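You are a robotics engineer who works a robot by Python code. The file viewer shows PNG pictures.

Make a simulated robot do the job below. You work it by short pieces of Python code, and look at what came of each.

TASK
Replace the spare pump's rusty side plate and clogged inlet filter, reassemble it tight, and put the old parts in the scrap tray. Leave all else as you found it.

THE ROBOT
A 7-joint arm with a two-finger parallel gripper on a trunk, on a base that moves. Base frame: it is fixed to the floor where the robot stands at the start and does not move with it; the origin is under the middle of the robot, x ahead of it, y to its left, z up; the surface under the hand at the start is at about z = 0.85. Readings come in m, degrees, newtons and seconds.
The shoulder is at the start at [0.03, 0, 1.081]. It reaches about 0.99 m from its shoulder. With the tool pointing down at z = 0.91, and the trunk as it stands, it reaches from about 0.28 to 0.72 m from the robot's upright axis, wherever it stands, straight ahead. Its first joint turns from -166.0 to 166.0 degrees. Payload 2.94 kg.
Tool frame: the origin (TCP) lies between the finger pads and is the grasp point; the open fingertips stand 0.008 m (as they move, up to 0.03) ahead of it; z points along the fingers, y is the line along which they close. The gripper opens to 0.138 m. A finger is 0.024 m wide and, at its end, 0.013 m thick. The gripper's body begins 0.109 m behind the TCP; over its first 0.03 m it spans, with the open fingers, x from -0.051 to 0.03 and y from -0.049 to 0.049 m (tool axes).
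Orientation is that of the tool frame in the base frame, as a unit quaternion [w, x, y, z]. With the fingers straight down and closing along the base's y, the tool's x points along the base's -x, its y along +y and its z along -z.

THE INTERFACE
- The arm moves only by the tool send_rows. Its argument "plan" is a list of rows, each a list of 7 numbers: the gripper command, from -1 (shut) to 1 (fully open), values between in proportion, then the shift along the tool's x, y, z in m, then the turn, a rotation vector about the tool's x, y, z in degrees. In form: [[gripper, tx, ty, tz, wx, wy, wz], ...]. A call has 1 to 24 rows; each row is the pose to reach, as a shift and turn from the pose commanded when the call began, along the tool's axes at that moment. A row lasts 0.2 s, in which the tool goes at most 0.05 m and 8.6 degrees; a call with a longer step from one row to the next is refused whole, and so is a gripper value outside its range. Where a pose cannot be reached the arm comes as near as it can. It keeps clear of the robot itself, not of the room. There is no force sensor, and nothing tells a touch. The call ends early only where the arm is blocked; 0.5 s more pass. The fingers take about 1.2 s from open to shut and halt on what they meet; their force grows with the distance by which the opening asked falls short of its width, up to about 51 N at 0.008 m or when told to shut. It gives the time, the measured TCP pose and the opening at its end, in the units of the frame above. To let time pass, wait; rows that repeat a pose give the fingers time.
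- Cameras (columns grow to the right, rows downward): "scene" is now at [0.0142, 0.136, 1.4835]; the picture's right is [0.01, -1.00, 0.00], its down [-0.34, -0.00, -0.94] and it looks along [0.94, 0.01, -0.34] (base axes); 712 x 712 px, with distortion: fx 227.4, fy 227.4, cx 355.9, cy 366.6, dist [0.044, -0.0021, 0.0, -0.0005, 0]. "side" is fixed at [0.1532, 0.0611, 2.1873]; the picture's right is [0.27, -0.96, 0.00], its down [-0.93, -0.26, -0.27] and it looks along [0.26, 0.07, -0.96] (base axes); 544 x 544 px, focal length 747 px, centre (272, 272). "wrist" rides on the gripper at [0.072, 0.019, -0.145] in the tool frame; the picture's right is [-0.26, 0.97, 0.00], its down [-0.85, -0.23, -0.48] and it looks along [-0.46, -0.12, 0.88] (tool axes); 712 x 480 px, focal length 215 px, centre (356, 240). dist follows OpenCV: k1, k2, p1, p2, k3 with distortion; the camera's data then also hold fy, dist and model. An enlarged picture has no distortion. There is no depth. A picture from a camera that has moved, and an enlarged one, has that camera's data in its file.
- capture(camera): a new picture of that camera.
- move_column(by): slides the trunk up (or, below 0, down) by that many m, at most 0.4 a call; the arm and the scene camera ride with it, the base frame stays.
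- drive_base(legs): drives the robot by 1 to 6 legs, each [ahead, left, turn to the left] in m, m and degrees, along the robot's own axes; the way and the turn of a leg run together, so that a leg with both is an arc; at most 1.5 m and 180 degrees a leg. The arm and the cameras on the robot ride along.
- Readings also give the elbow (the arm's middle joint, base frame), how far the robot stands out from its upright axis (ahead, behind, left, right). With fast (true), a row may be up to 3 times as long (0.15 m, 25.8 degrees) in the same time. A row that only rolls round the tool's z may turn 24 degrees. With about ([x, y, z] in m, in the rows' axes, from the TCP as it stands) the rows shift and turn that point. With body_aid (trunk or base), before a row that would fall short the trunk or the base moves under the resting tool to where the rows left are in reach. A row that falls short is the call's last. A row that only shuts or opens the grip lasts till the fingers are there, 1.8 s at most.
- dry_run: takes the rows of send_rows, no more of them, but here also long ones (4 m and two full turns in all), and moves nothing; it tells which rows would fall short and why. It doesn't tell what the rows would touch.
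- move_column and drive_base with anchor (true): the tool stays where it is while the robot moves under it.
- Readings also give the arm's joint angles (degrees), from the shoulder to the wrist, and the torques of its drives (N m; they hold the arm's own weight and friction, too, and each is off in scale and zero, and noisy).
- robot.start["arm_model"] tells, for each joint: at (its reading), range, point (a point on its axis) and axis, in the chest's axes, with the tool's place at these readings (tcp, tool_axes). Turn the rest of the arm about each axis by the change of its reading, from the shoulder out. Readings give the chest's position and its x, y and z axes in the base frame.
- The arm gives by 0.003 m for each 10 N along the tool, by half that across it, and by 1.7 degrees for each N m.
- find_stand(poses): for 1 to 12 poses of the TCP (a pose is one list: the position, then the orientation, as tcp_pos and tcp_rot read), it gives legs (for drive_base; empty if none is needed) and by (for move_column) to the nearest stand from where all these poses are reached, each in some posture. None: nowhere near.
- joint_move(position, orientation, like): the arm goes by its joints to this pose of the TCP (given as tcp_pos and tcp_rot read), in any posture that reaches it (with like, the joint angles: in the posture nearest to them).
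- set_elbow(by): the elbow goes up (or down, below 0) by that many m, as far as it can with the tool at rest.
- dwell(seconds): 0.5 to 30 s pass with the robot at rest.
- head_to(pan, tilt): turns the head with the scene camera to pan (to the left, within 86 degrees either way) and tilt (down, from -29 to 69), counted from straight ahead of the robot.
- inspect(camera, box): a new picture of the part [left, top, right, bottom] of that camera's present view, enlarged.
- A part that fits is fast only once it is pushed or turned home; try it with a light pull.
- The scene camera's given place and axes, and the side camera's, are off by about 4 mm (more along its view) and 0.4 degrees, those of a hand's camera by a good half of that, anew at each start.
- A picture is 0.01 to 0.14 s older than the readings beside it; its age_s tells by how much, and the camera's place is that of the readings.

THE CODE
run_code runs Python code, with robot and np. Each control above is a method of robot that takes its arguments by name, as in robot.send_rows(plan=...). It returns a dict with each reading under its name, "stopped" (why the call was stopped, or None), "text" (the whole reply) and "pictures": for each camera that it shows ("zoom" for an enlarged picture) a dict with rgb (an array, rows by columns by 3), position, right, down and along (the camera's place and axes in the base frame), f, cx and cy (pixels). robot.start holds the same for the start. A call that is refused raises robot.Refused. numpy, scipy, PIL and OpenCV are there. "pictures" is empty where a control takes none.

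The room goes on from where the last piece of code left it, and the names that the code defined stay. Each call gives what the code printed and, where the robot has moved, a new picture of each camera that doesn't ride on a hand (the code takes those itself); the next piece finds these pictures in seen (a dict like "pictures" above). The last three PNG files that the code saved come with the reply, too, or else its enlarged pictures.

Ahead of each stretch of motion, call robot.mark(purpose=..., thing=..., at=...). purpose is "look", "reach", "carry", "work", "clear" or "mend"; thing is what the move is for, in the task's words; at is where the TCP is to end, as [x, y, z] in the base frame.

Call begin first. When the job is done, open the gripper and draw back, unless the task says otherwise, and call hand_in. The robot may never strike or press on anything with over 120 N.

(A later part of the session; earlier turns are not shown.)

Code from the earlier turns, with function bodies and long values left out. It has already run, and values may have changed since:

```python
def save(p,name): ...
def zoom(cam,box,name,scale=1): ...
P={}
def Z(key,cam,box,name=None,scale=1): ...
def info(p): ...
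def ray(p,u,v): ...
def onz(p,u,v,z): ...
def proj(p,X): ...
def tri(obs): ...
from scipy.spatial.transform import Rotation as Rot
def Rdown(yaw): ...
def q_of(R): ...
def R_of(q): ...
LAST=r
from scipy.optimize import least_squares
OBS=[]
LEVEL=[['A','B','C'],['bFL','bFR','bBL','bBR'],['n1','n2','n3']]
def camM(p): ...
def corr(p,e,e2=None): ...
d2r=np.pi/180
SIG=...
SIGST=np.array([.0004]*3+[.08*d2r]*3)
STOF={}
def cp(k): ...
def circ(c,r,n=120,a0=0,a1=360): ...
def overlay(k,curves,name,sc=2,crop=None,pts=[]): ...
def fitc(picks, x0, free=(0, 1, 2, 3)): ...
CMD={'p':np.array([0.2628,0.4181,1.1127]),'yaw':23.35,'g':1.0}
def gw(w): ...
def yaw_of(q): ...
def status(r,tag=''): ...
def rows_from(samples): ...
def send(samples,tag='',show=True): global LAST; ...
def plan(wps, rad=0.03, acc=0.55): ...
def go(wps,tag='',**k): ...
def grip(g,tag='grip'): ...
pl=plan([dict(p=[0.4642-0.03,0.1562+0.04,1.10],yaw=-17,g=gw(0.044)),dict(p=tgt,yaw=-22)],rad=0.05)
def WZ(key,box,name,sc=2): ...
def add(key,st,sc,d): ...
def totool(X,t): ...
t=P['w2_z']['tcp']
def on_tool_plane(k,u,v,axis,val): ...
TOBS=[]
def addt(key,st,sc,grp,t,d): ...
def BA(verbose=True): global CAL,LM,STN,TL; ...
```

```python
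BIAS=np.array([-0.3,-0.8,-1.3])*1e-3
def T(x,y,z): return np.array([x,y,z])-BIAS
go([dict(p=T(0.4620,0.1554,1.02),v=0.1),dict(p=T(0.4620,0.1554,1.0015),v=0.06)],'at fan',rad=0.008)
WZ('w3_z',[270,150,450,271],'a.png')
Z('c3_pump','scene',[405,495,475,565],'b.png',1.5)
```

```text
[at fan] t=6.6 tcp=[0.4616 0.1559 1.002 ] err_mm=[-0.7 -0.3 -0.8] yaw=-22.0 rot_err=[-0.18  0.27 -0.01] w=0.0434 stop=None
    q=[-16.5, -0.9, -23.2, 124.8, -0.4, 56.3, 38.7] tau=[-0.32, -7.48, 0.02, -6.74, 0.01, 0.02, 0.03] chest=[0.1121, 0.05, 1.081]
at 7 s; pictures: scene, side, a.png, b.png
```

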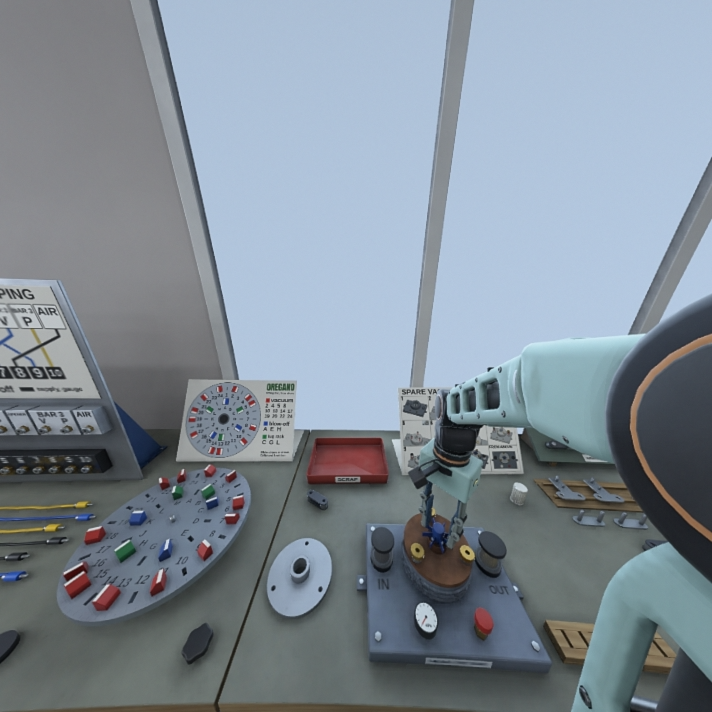

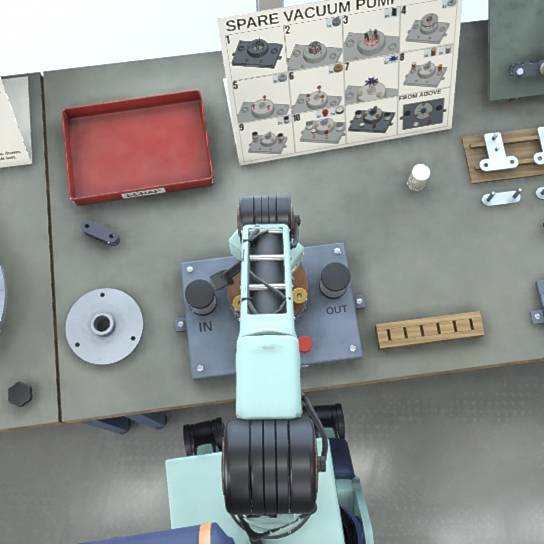

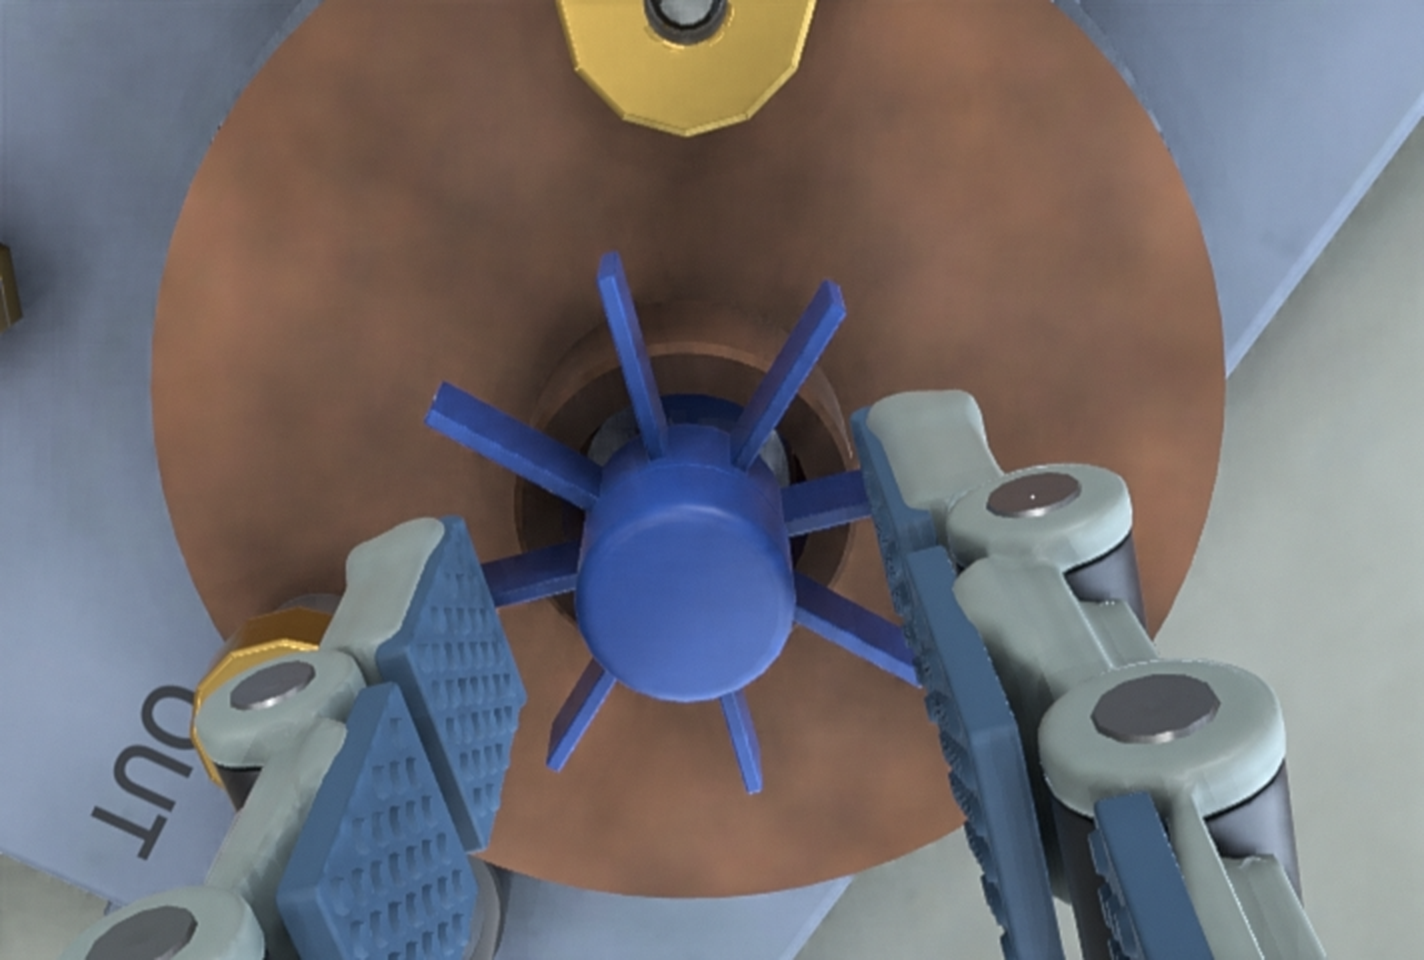

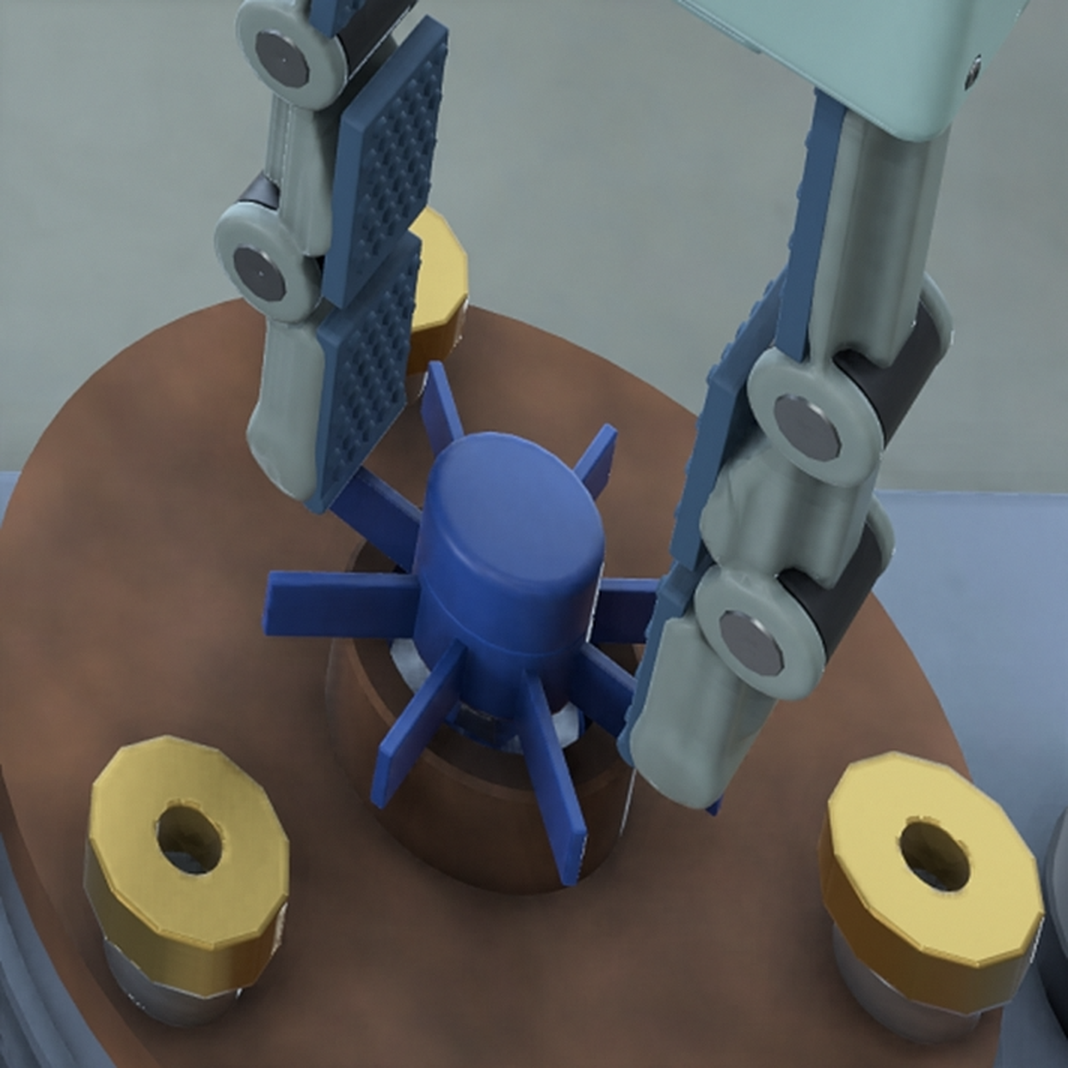

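```python
AM=robot.start['arm_model']
def jac(r):
    q=np.radians(np.array(r['joint angles'])-np.array(AM['at'])); Rm=np.eye(3); tt=np.zeros(3); ax=[];pt=[]
    for i in range(7):
        a=Rm@np.array(AM['axis'][i]); p=Rm@np.array(AM['point'][i])+tt; ax.append(a); pt.append(p)
        Ri=Rot.from_rotvec(a/np.linalg.norm(a)*q[i]).as_matrix(); Rm=Ri@Rm; tt=Ri@(tt-p)+p
    tcp=Rm@np.array(AM['tcp'])+tt; C=np.array(r['chest axes']).T
    return np.array([np.concatenate([C@np.cross(a,tcp-p),C@a]) for a,p in zip(ax,pt)]).T
def force(r,r0):
    # force that the tool exerts (base frame), from change in torques
    dt=np.array(r['joint torques'])-np.array(r0['joint torques']); J=jac(r)
    W=np.array([1/.4,1/.4,1/.3,1/.3,1/.1,1/.1,1/.05]); A=J.T*W[:,None]; Pm=np.diag([1/100]*3+[1/.3,1/.3,1/2])
    F=np.linalg.lstsq(np.vstack([A,Pm]),np.concatenate([dt*W,np.zeros(6)]),rcond=None)[0]
    print('    F',F[:3].round(1),'M',F[3:].round(2)); return F
R0=LAST
FAN_G=(CMD['p'].copy(),CMD['yaw'])
robot.mark(purpose='work',thing='fan',at=[0.462,0.1554,1.045])
r=grip(-1); force(r,R0)
Z('c4_pump','scene',[405,495,475,565],'a.png',1.3)
WZ('w4_z',[270,150,450,271],'c.png')
p0=CMD['p'].copy()
r=send([(p0+[0,0,0.002],CMD['yaw'],-1),(p0+[0,0,0.004],CMD['yaw'],-1),(p0+[0,0,0.006],CMD['yaw'],-1)],'pull'); force(r,R0)
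Z('c5_pump','scene',[405,495,475,565],'b.png',1.3)
```

```text
[grip] t=7.6 tcp=[0.4616 0.1562 1.0022] err_mm=[-0.7  0.  -0.6] yaw=-22.0 rot_err=[-0.07  0.25 -0.01] w=0.0238 stop=None
    q=[-16.5, -0.9, -23.2, 124.8, -0.4, 56.3, 38.7] tau=[0.24, -7.12, -0.32, -6.39, -0.13, 0.15, -0.02] chest=[0.1121, 0.05, 1.081]
    F [ 0.1 -1.2 -0.7] M [0.12 0.09 0.04]
[pull] t=8.5 tcp=[0.4623 0.1558 1.0083] err_mm=[-0.  -0.4 -0.5] yaw=-22.0 rot_err=[0.  0.  0.1] w=0.0238 stop=None
    q=[-16.5, -1.7, -23.0, 124.4, -0.8, 57.2, 39.1] tau=[-0.11, -7.3, -0.05, -5.87, -0.05, 0.54, -0.01] chest=[0.1117, 0.0501, 1.0822]
    F [-1.7 -0.9 -0.2] M [0.04 0.02 0.04]
at 9 s; pictures: scene, side, a.png, c.png, b.png
```

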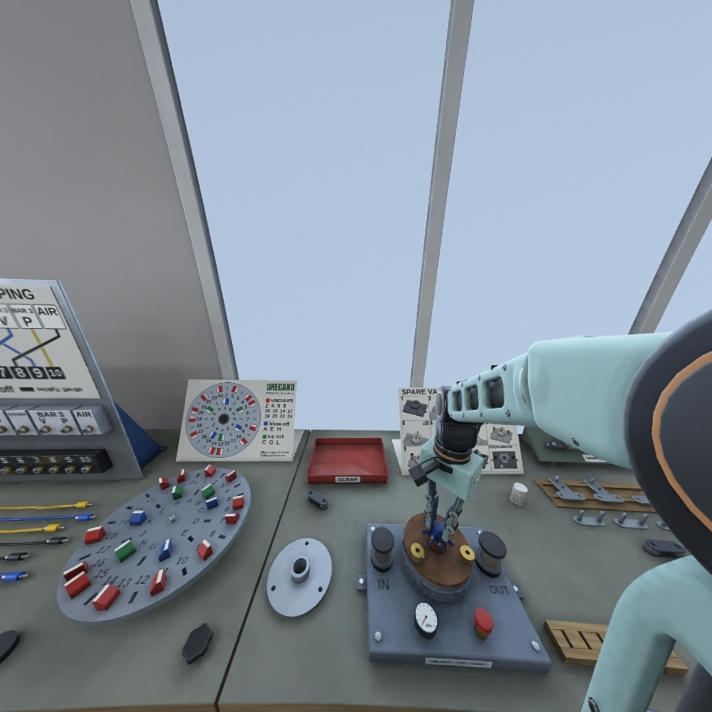

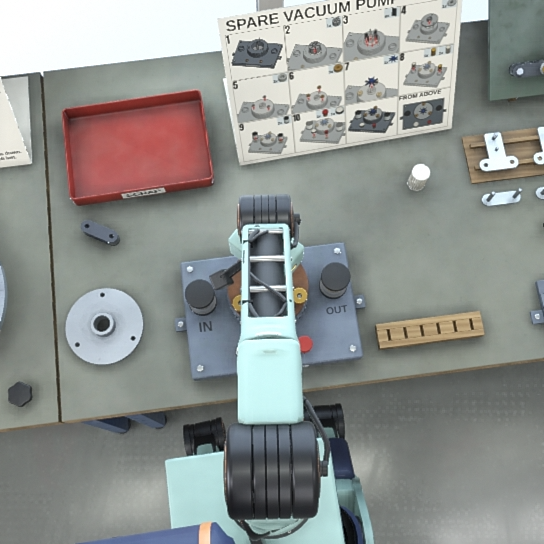

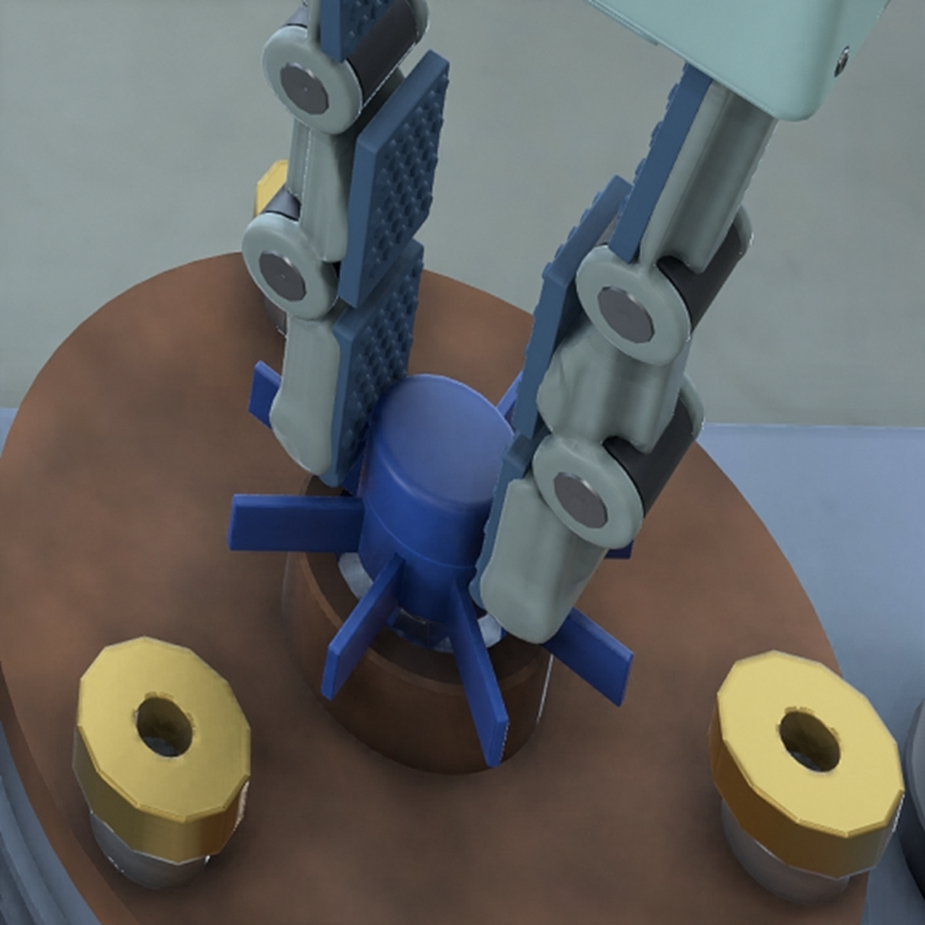

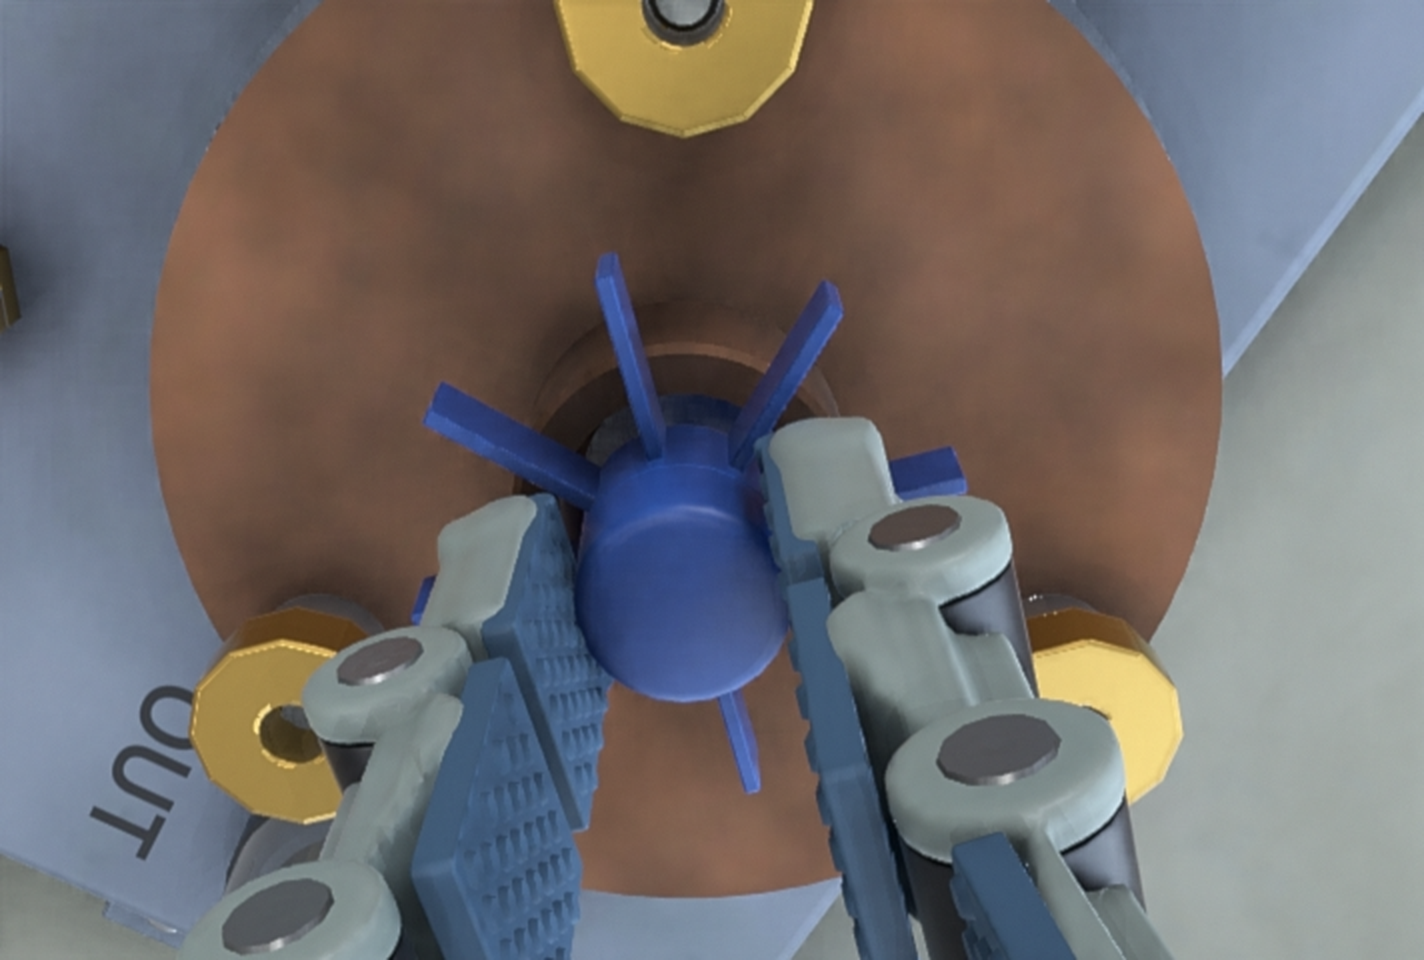

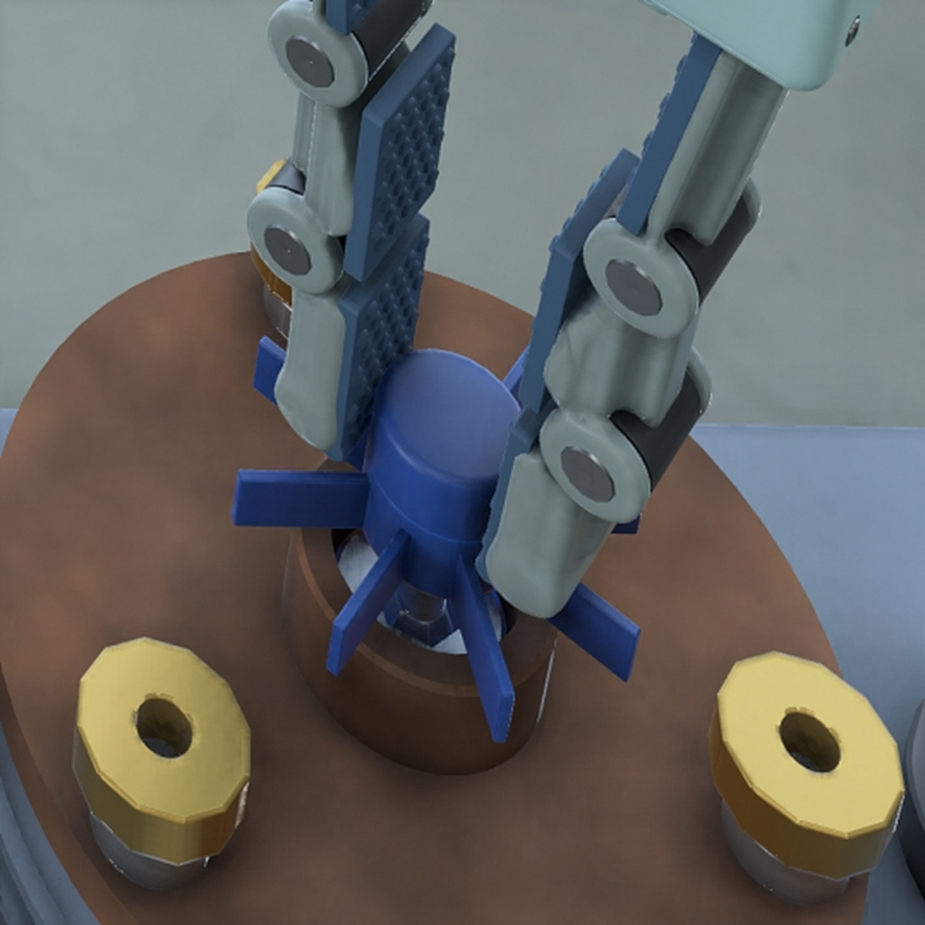

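```python
TH=np.radians(22.87); EU=np.array([np.cos(TH),np.sin(TH)]); EV=np.array([-np.sin(TH),np.cos(TH)])
def uv(u,v): return u*EU+v*EV
nc=(LM['n1']+LM['n2']+LM['n3'])/3; ctr=(LM['A']+LM['B']+LM['C'])/3
print('np top',fitc([('c1_np',1.5,[(445,990),(615,129),(155,650),(908,460)]),('w1_np',2,[(586,412),(1223,415),(905,111),(905,717)])],[*nc,.07]))
print('np bot',fitc([('c1_np',1.5,[(460,1025)])],[*nc[:2],.852,.07],(2,)))
print('blade top',tri([(cp('s_pump'),309/2,528/2),(cp('c_pump'),375/1.5,376/1.5),(cp('c1_pump'),682/2,467/2)]))
print('blade bot',tri([(cp('s_pump'),312/2,553/2),(cp('c_pump'),378/1.5,415/1.5),(cp('c1_pump'),679/2,514/2)]))
print('old plate top',fitc([('c1_pump',2,[(985,1047)]),('c_pump',1.5,[(520,749),(530,185)]),('w2_z',2,[(220,280),(1140,290),(680,751)])],[*ctr[:2],.94,.07],(2,)))
print('old plate bot',fitc([('c1_pump',2,[(985,1084)]),('c_pump',1.5,[(520,784)])],[*ctr[:2],.93,.07],(2,)))
A=LM['A']
print('nut bot',fitc([('c1_pump',2,[(628,796)]),('c_pump',1.5,[(335,649)])],[*A[:2],.948,.013],(2,)))
print('sp',fitc([('c_pump',1.5,[(338,676),(300,655),(380,655)]),('w1_pump',2,[(795,625),(760,589)])],[*A[:2],.938,.01],(2,3)))
print(ctr, ctr[:2]@EU, ctr[:2]@EV)
Z('c5_z','scene',[420,515,460,555],'a.png',1.3)
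```

```text
np top (array([0.3309, 0.4261, 0.8616, 0.0699]), np.float64(0.21))
np bot (array([0.3307, 0.426 , 0.8523, 0.07  ]), np.float64(0.0))
blade top (array([0.44924029, 0.1855614 , 0.97165718]), [0.1, 0.1, 0.1])
blade bot (array([0.447836  , 0.1849539 , 0.96186395]), [0.2, 0.1, 0.2])
old plate top (array([0.4615, 0.1552, 0.9397, 0.07  ]), np.float64(0.75))
old plate bot (array([0.4615, 0.1552, 0.9305, 0.07  ]), np.float64(0.01))
nut bot (array([0.4154, 0.19  , 0.9526, 0.013 ]), np.float64(0.13))
sp (array([0.4154, 0.19  , 0.9404, 0.0096]), np.float64(0.27))
[0.46148972 0.15520168 0.96284874] 0.48552939005990264 -0.03635296100616733
at 9 s; pictures: a.png
```

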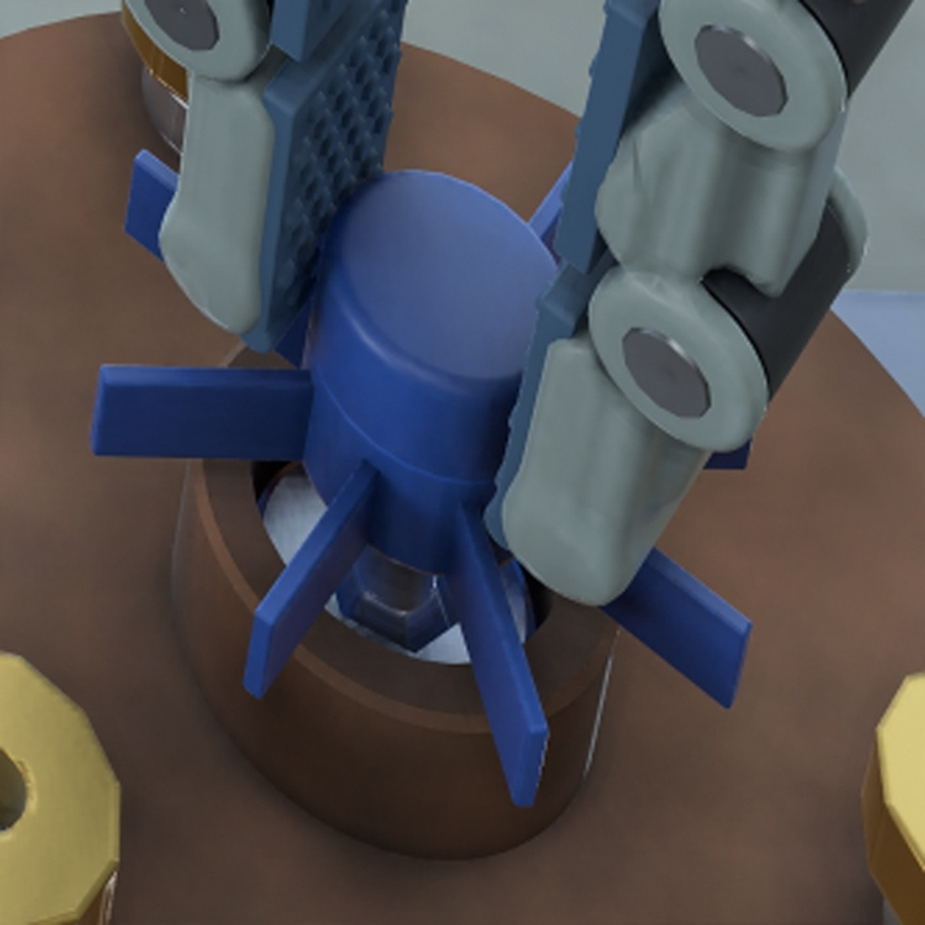

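```python
FAN_S=np.array([*uv(0.645,0.095),FAN_G[0][2]-0.109])
robot.mark(purpose='carry',thing='fan',at=FAN_S.tolist())
p0=CMD['p'].copy()
r=go([dict(p=[p0[0],p0[1],1.05],v=0.1,r=0.02),dict(p=[*FAN_S[:2],1.02],r=0.07),dict(p=FAN_S+[0,0,0.012],r=0.005),dict(p=FAN_S,v=0.04)],'fan down')
WZ('w6_z',[270,150,450,271],'a.png')
WZ('w6_all',[100,0,612,345],'b.png')
Z('c6_pump','scene',[395,500,485,590],'c.png',1.5)
```

```text
[fan down] t=11.2 tcp=[0.5553 0.3362 0.8925] err_mm=[-2.1 -2.  -1.3] yaw=-22.0 rot_err=[-0.07  0.25  0.1 ] w=0.0238 stop=None
    q=[-22.4, 32.2, -15.8, 100.2, 11.0, 49.4, 46.8] tau=[-0.17, -16.01, -1.43, -6.38, 0.09, -0.11, -0.04] chest=[0.1115, 0.05, 1.0827]
at 11 s; pictures: scene, side, a.png, b.png, c.png
```

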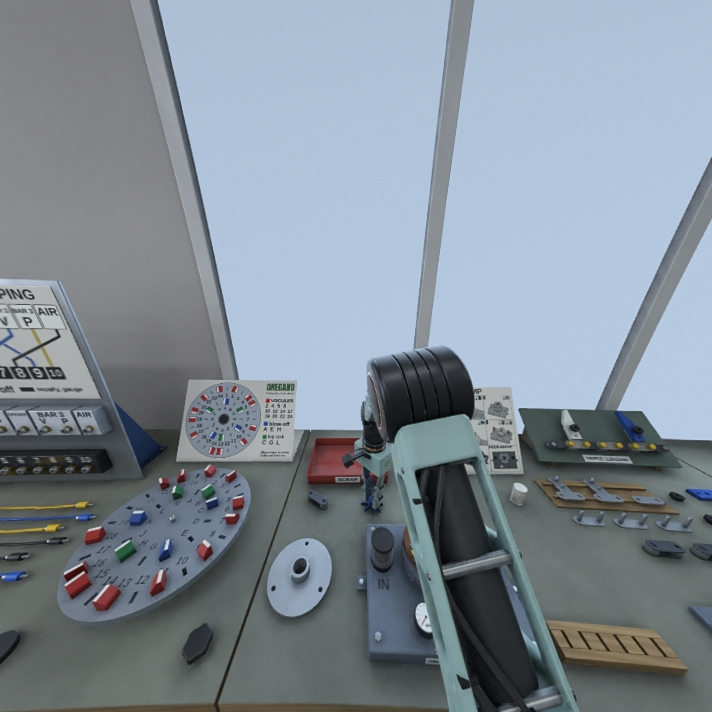

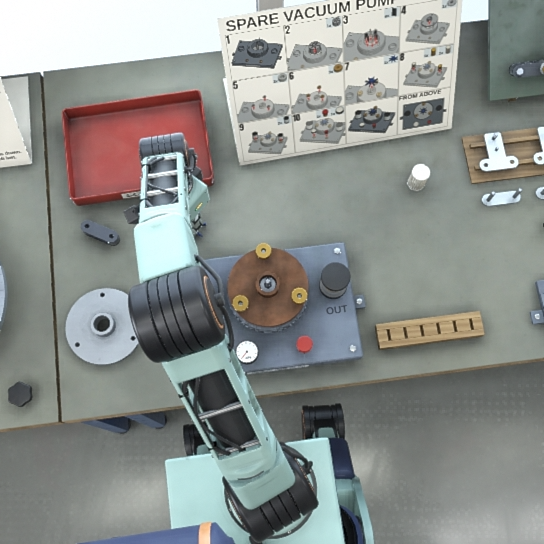

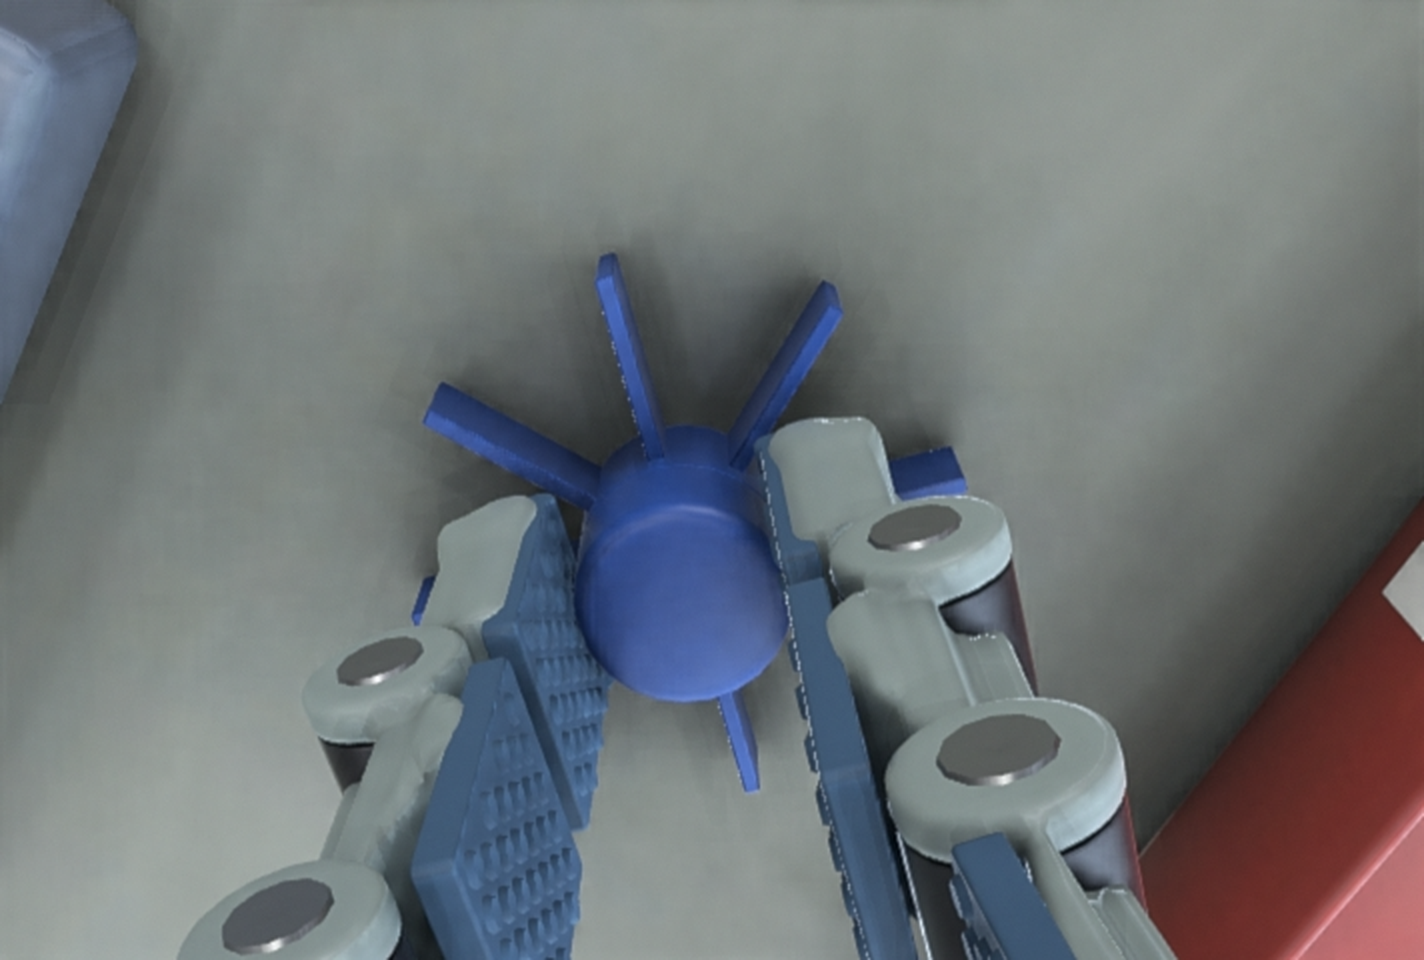

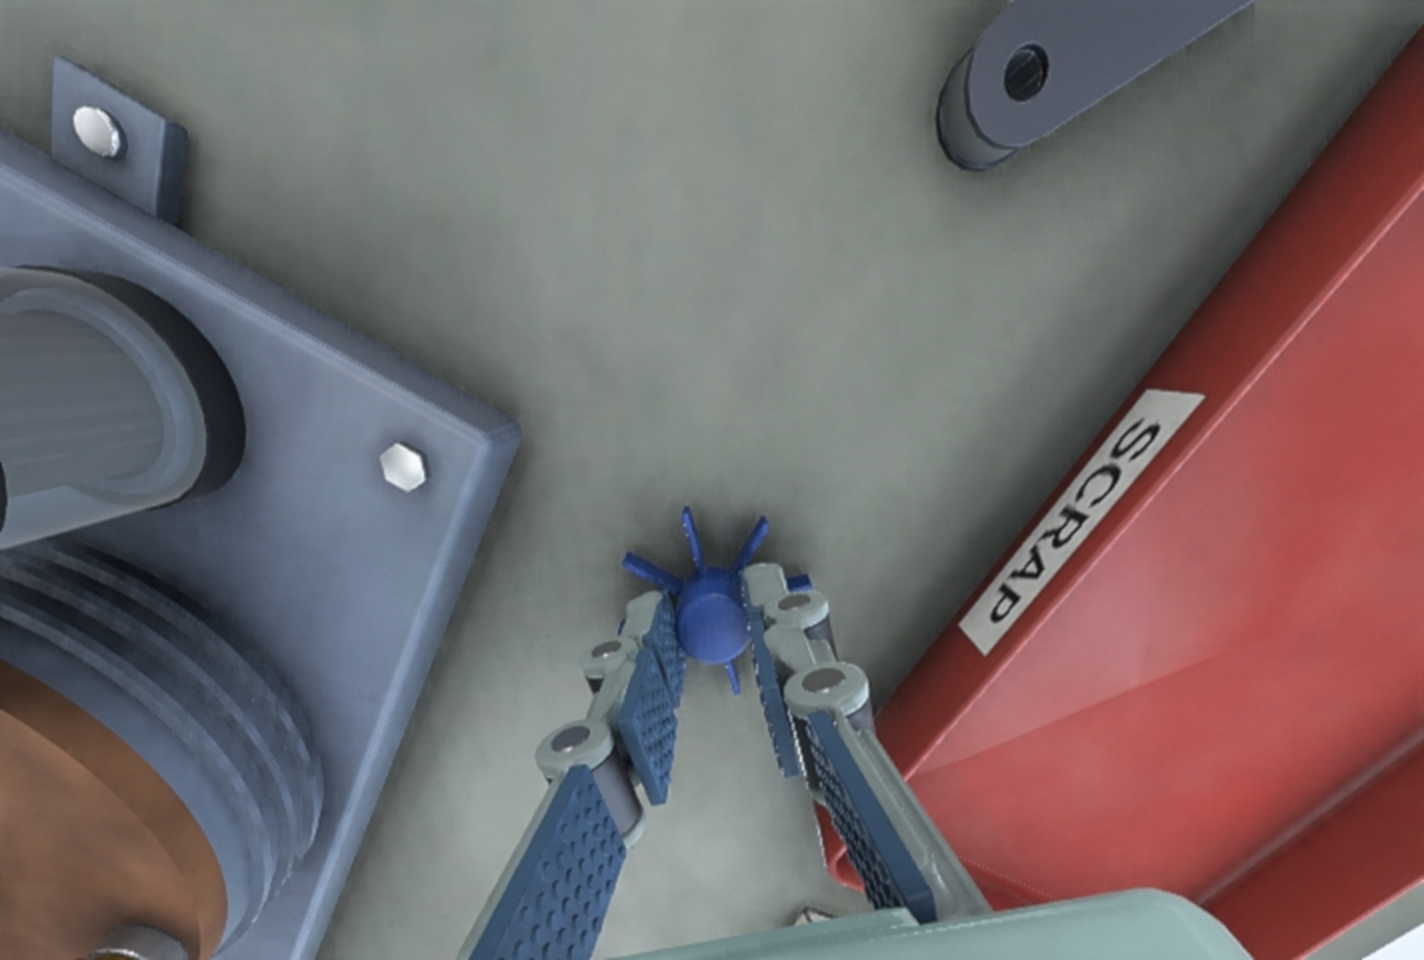

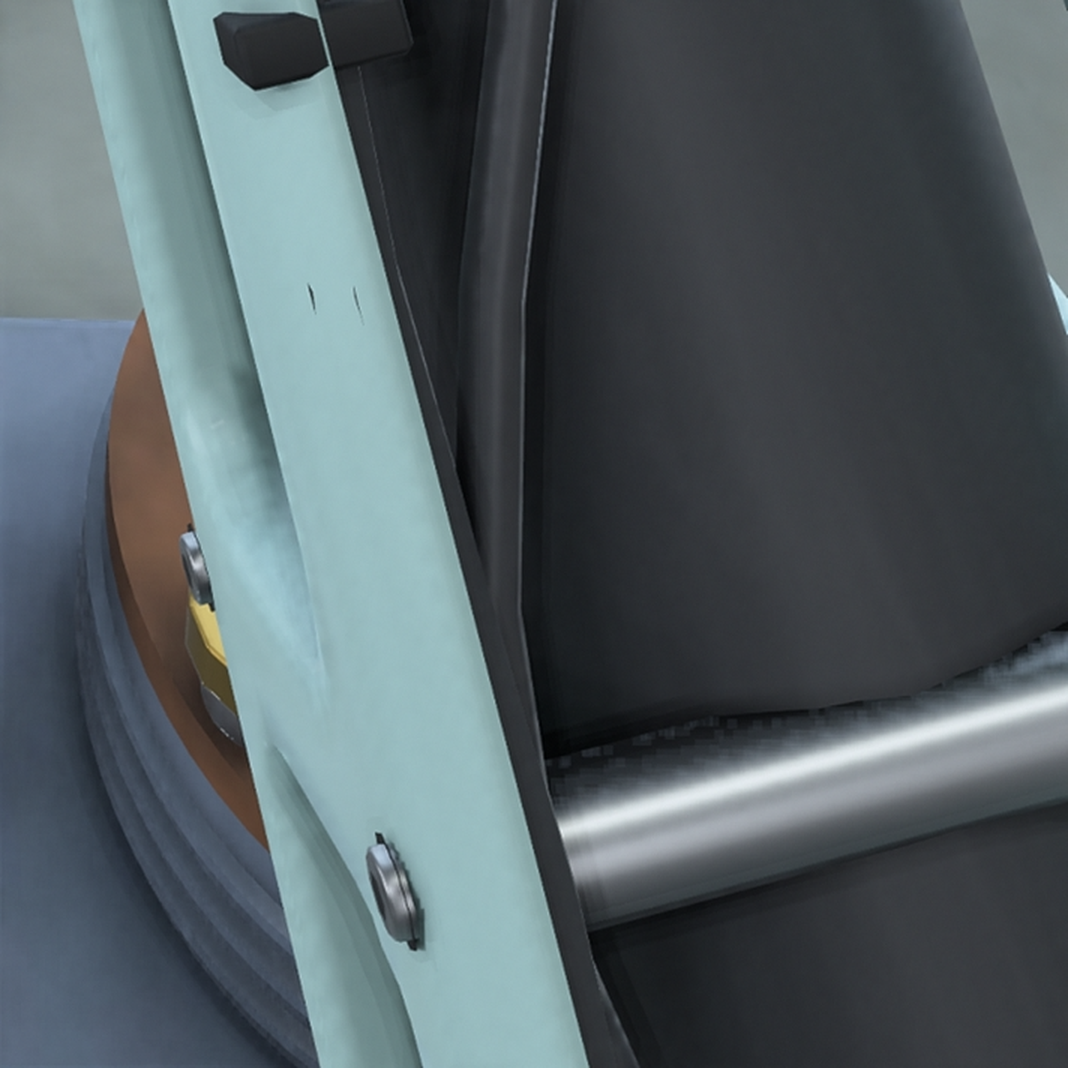

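```python
Z('s6_pump','side',[220,235,320,335],'a.png',2)
q=cp('s_pump')
for n,vs in dict(A=[(218,657),(309,741),(229,824)],B=[(860,576),(950,655),(870,741)],C=[(468,88),(558,165),(479,250)]).items():
    print(n,[round(float(np.degrees(np.arctan2(*(onz(q,u/2,v/2,LM[n][2])-LM[n])[1::-1]))%30),1) for u,v in vs])
FAN_PLACED=LAST['tcp_pos']
robot.mark(purpose='clear',thing='fan',at=[*FAN_S[:2].tolist(),1.0])
r=grip(gw(0.040),'open')
WZ('w7_z',[270,150,450,271],None)
A=LM['A']
robot.mark(purpose='reach',thing='thumb nut',at=[A[0],A[1],0.98])
p0=CMD['p'].copy()
r=go([dict(p=[p0[0],p0[1],1.03],r=0.05),dict(p=T(A[0],A[1],1.035),r=0.025),dict(p=T(A[0],A[1],1.005),v=0.1)],'above A')
WZ('w8_all',[150,60,560,336],'b.png')
Z('c8_pump','scene',[395,500,485,590],'c.png',1.5)
```

```text
A [19.9, 14.6, 19.7]
B [17.8, 17.3, 18.8]
C [19.7, 17.7, 19.1]
[open] t=11.7 tcp=[0.5566 0.3369 0.8936] err_mm=[-0.8 -1.3 -0.2] yaw=-22.0 rot_err=[0.04 0.22 0.1 ] w=0.0404 stop=None
    q=[-22.3, 32.2, -15.7, 100.1, 11.1, 49.4, 46.8] tau=[-0.38, -15.68, -1.31, -6.23, 0.03, -0.08, 0.04] chest=[0.1115, 0.05, 1.0827]
[above A] t=14.2 tcp=[0.4126 0.1911 1.0068] err_mm=[-3.1  0.3  0.5] yaw=-22.0 rot_err=[0.04 0.22 0.1 ] w=0.0404 stop=None
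    q=[-22.9, -6.9, -19.7, 129.9, -2.7, 56.9, 50.0] tau=[-0.38, -5.84, 0.39, -7.12, -0.04, 0.1, 0.03] chest=[0.1114, 0.0499, 1.0827]
at 14 s; pictures: scene, side, a.png, b.png, c.png
```

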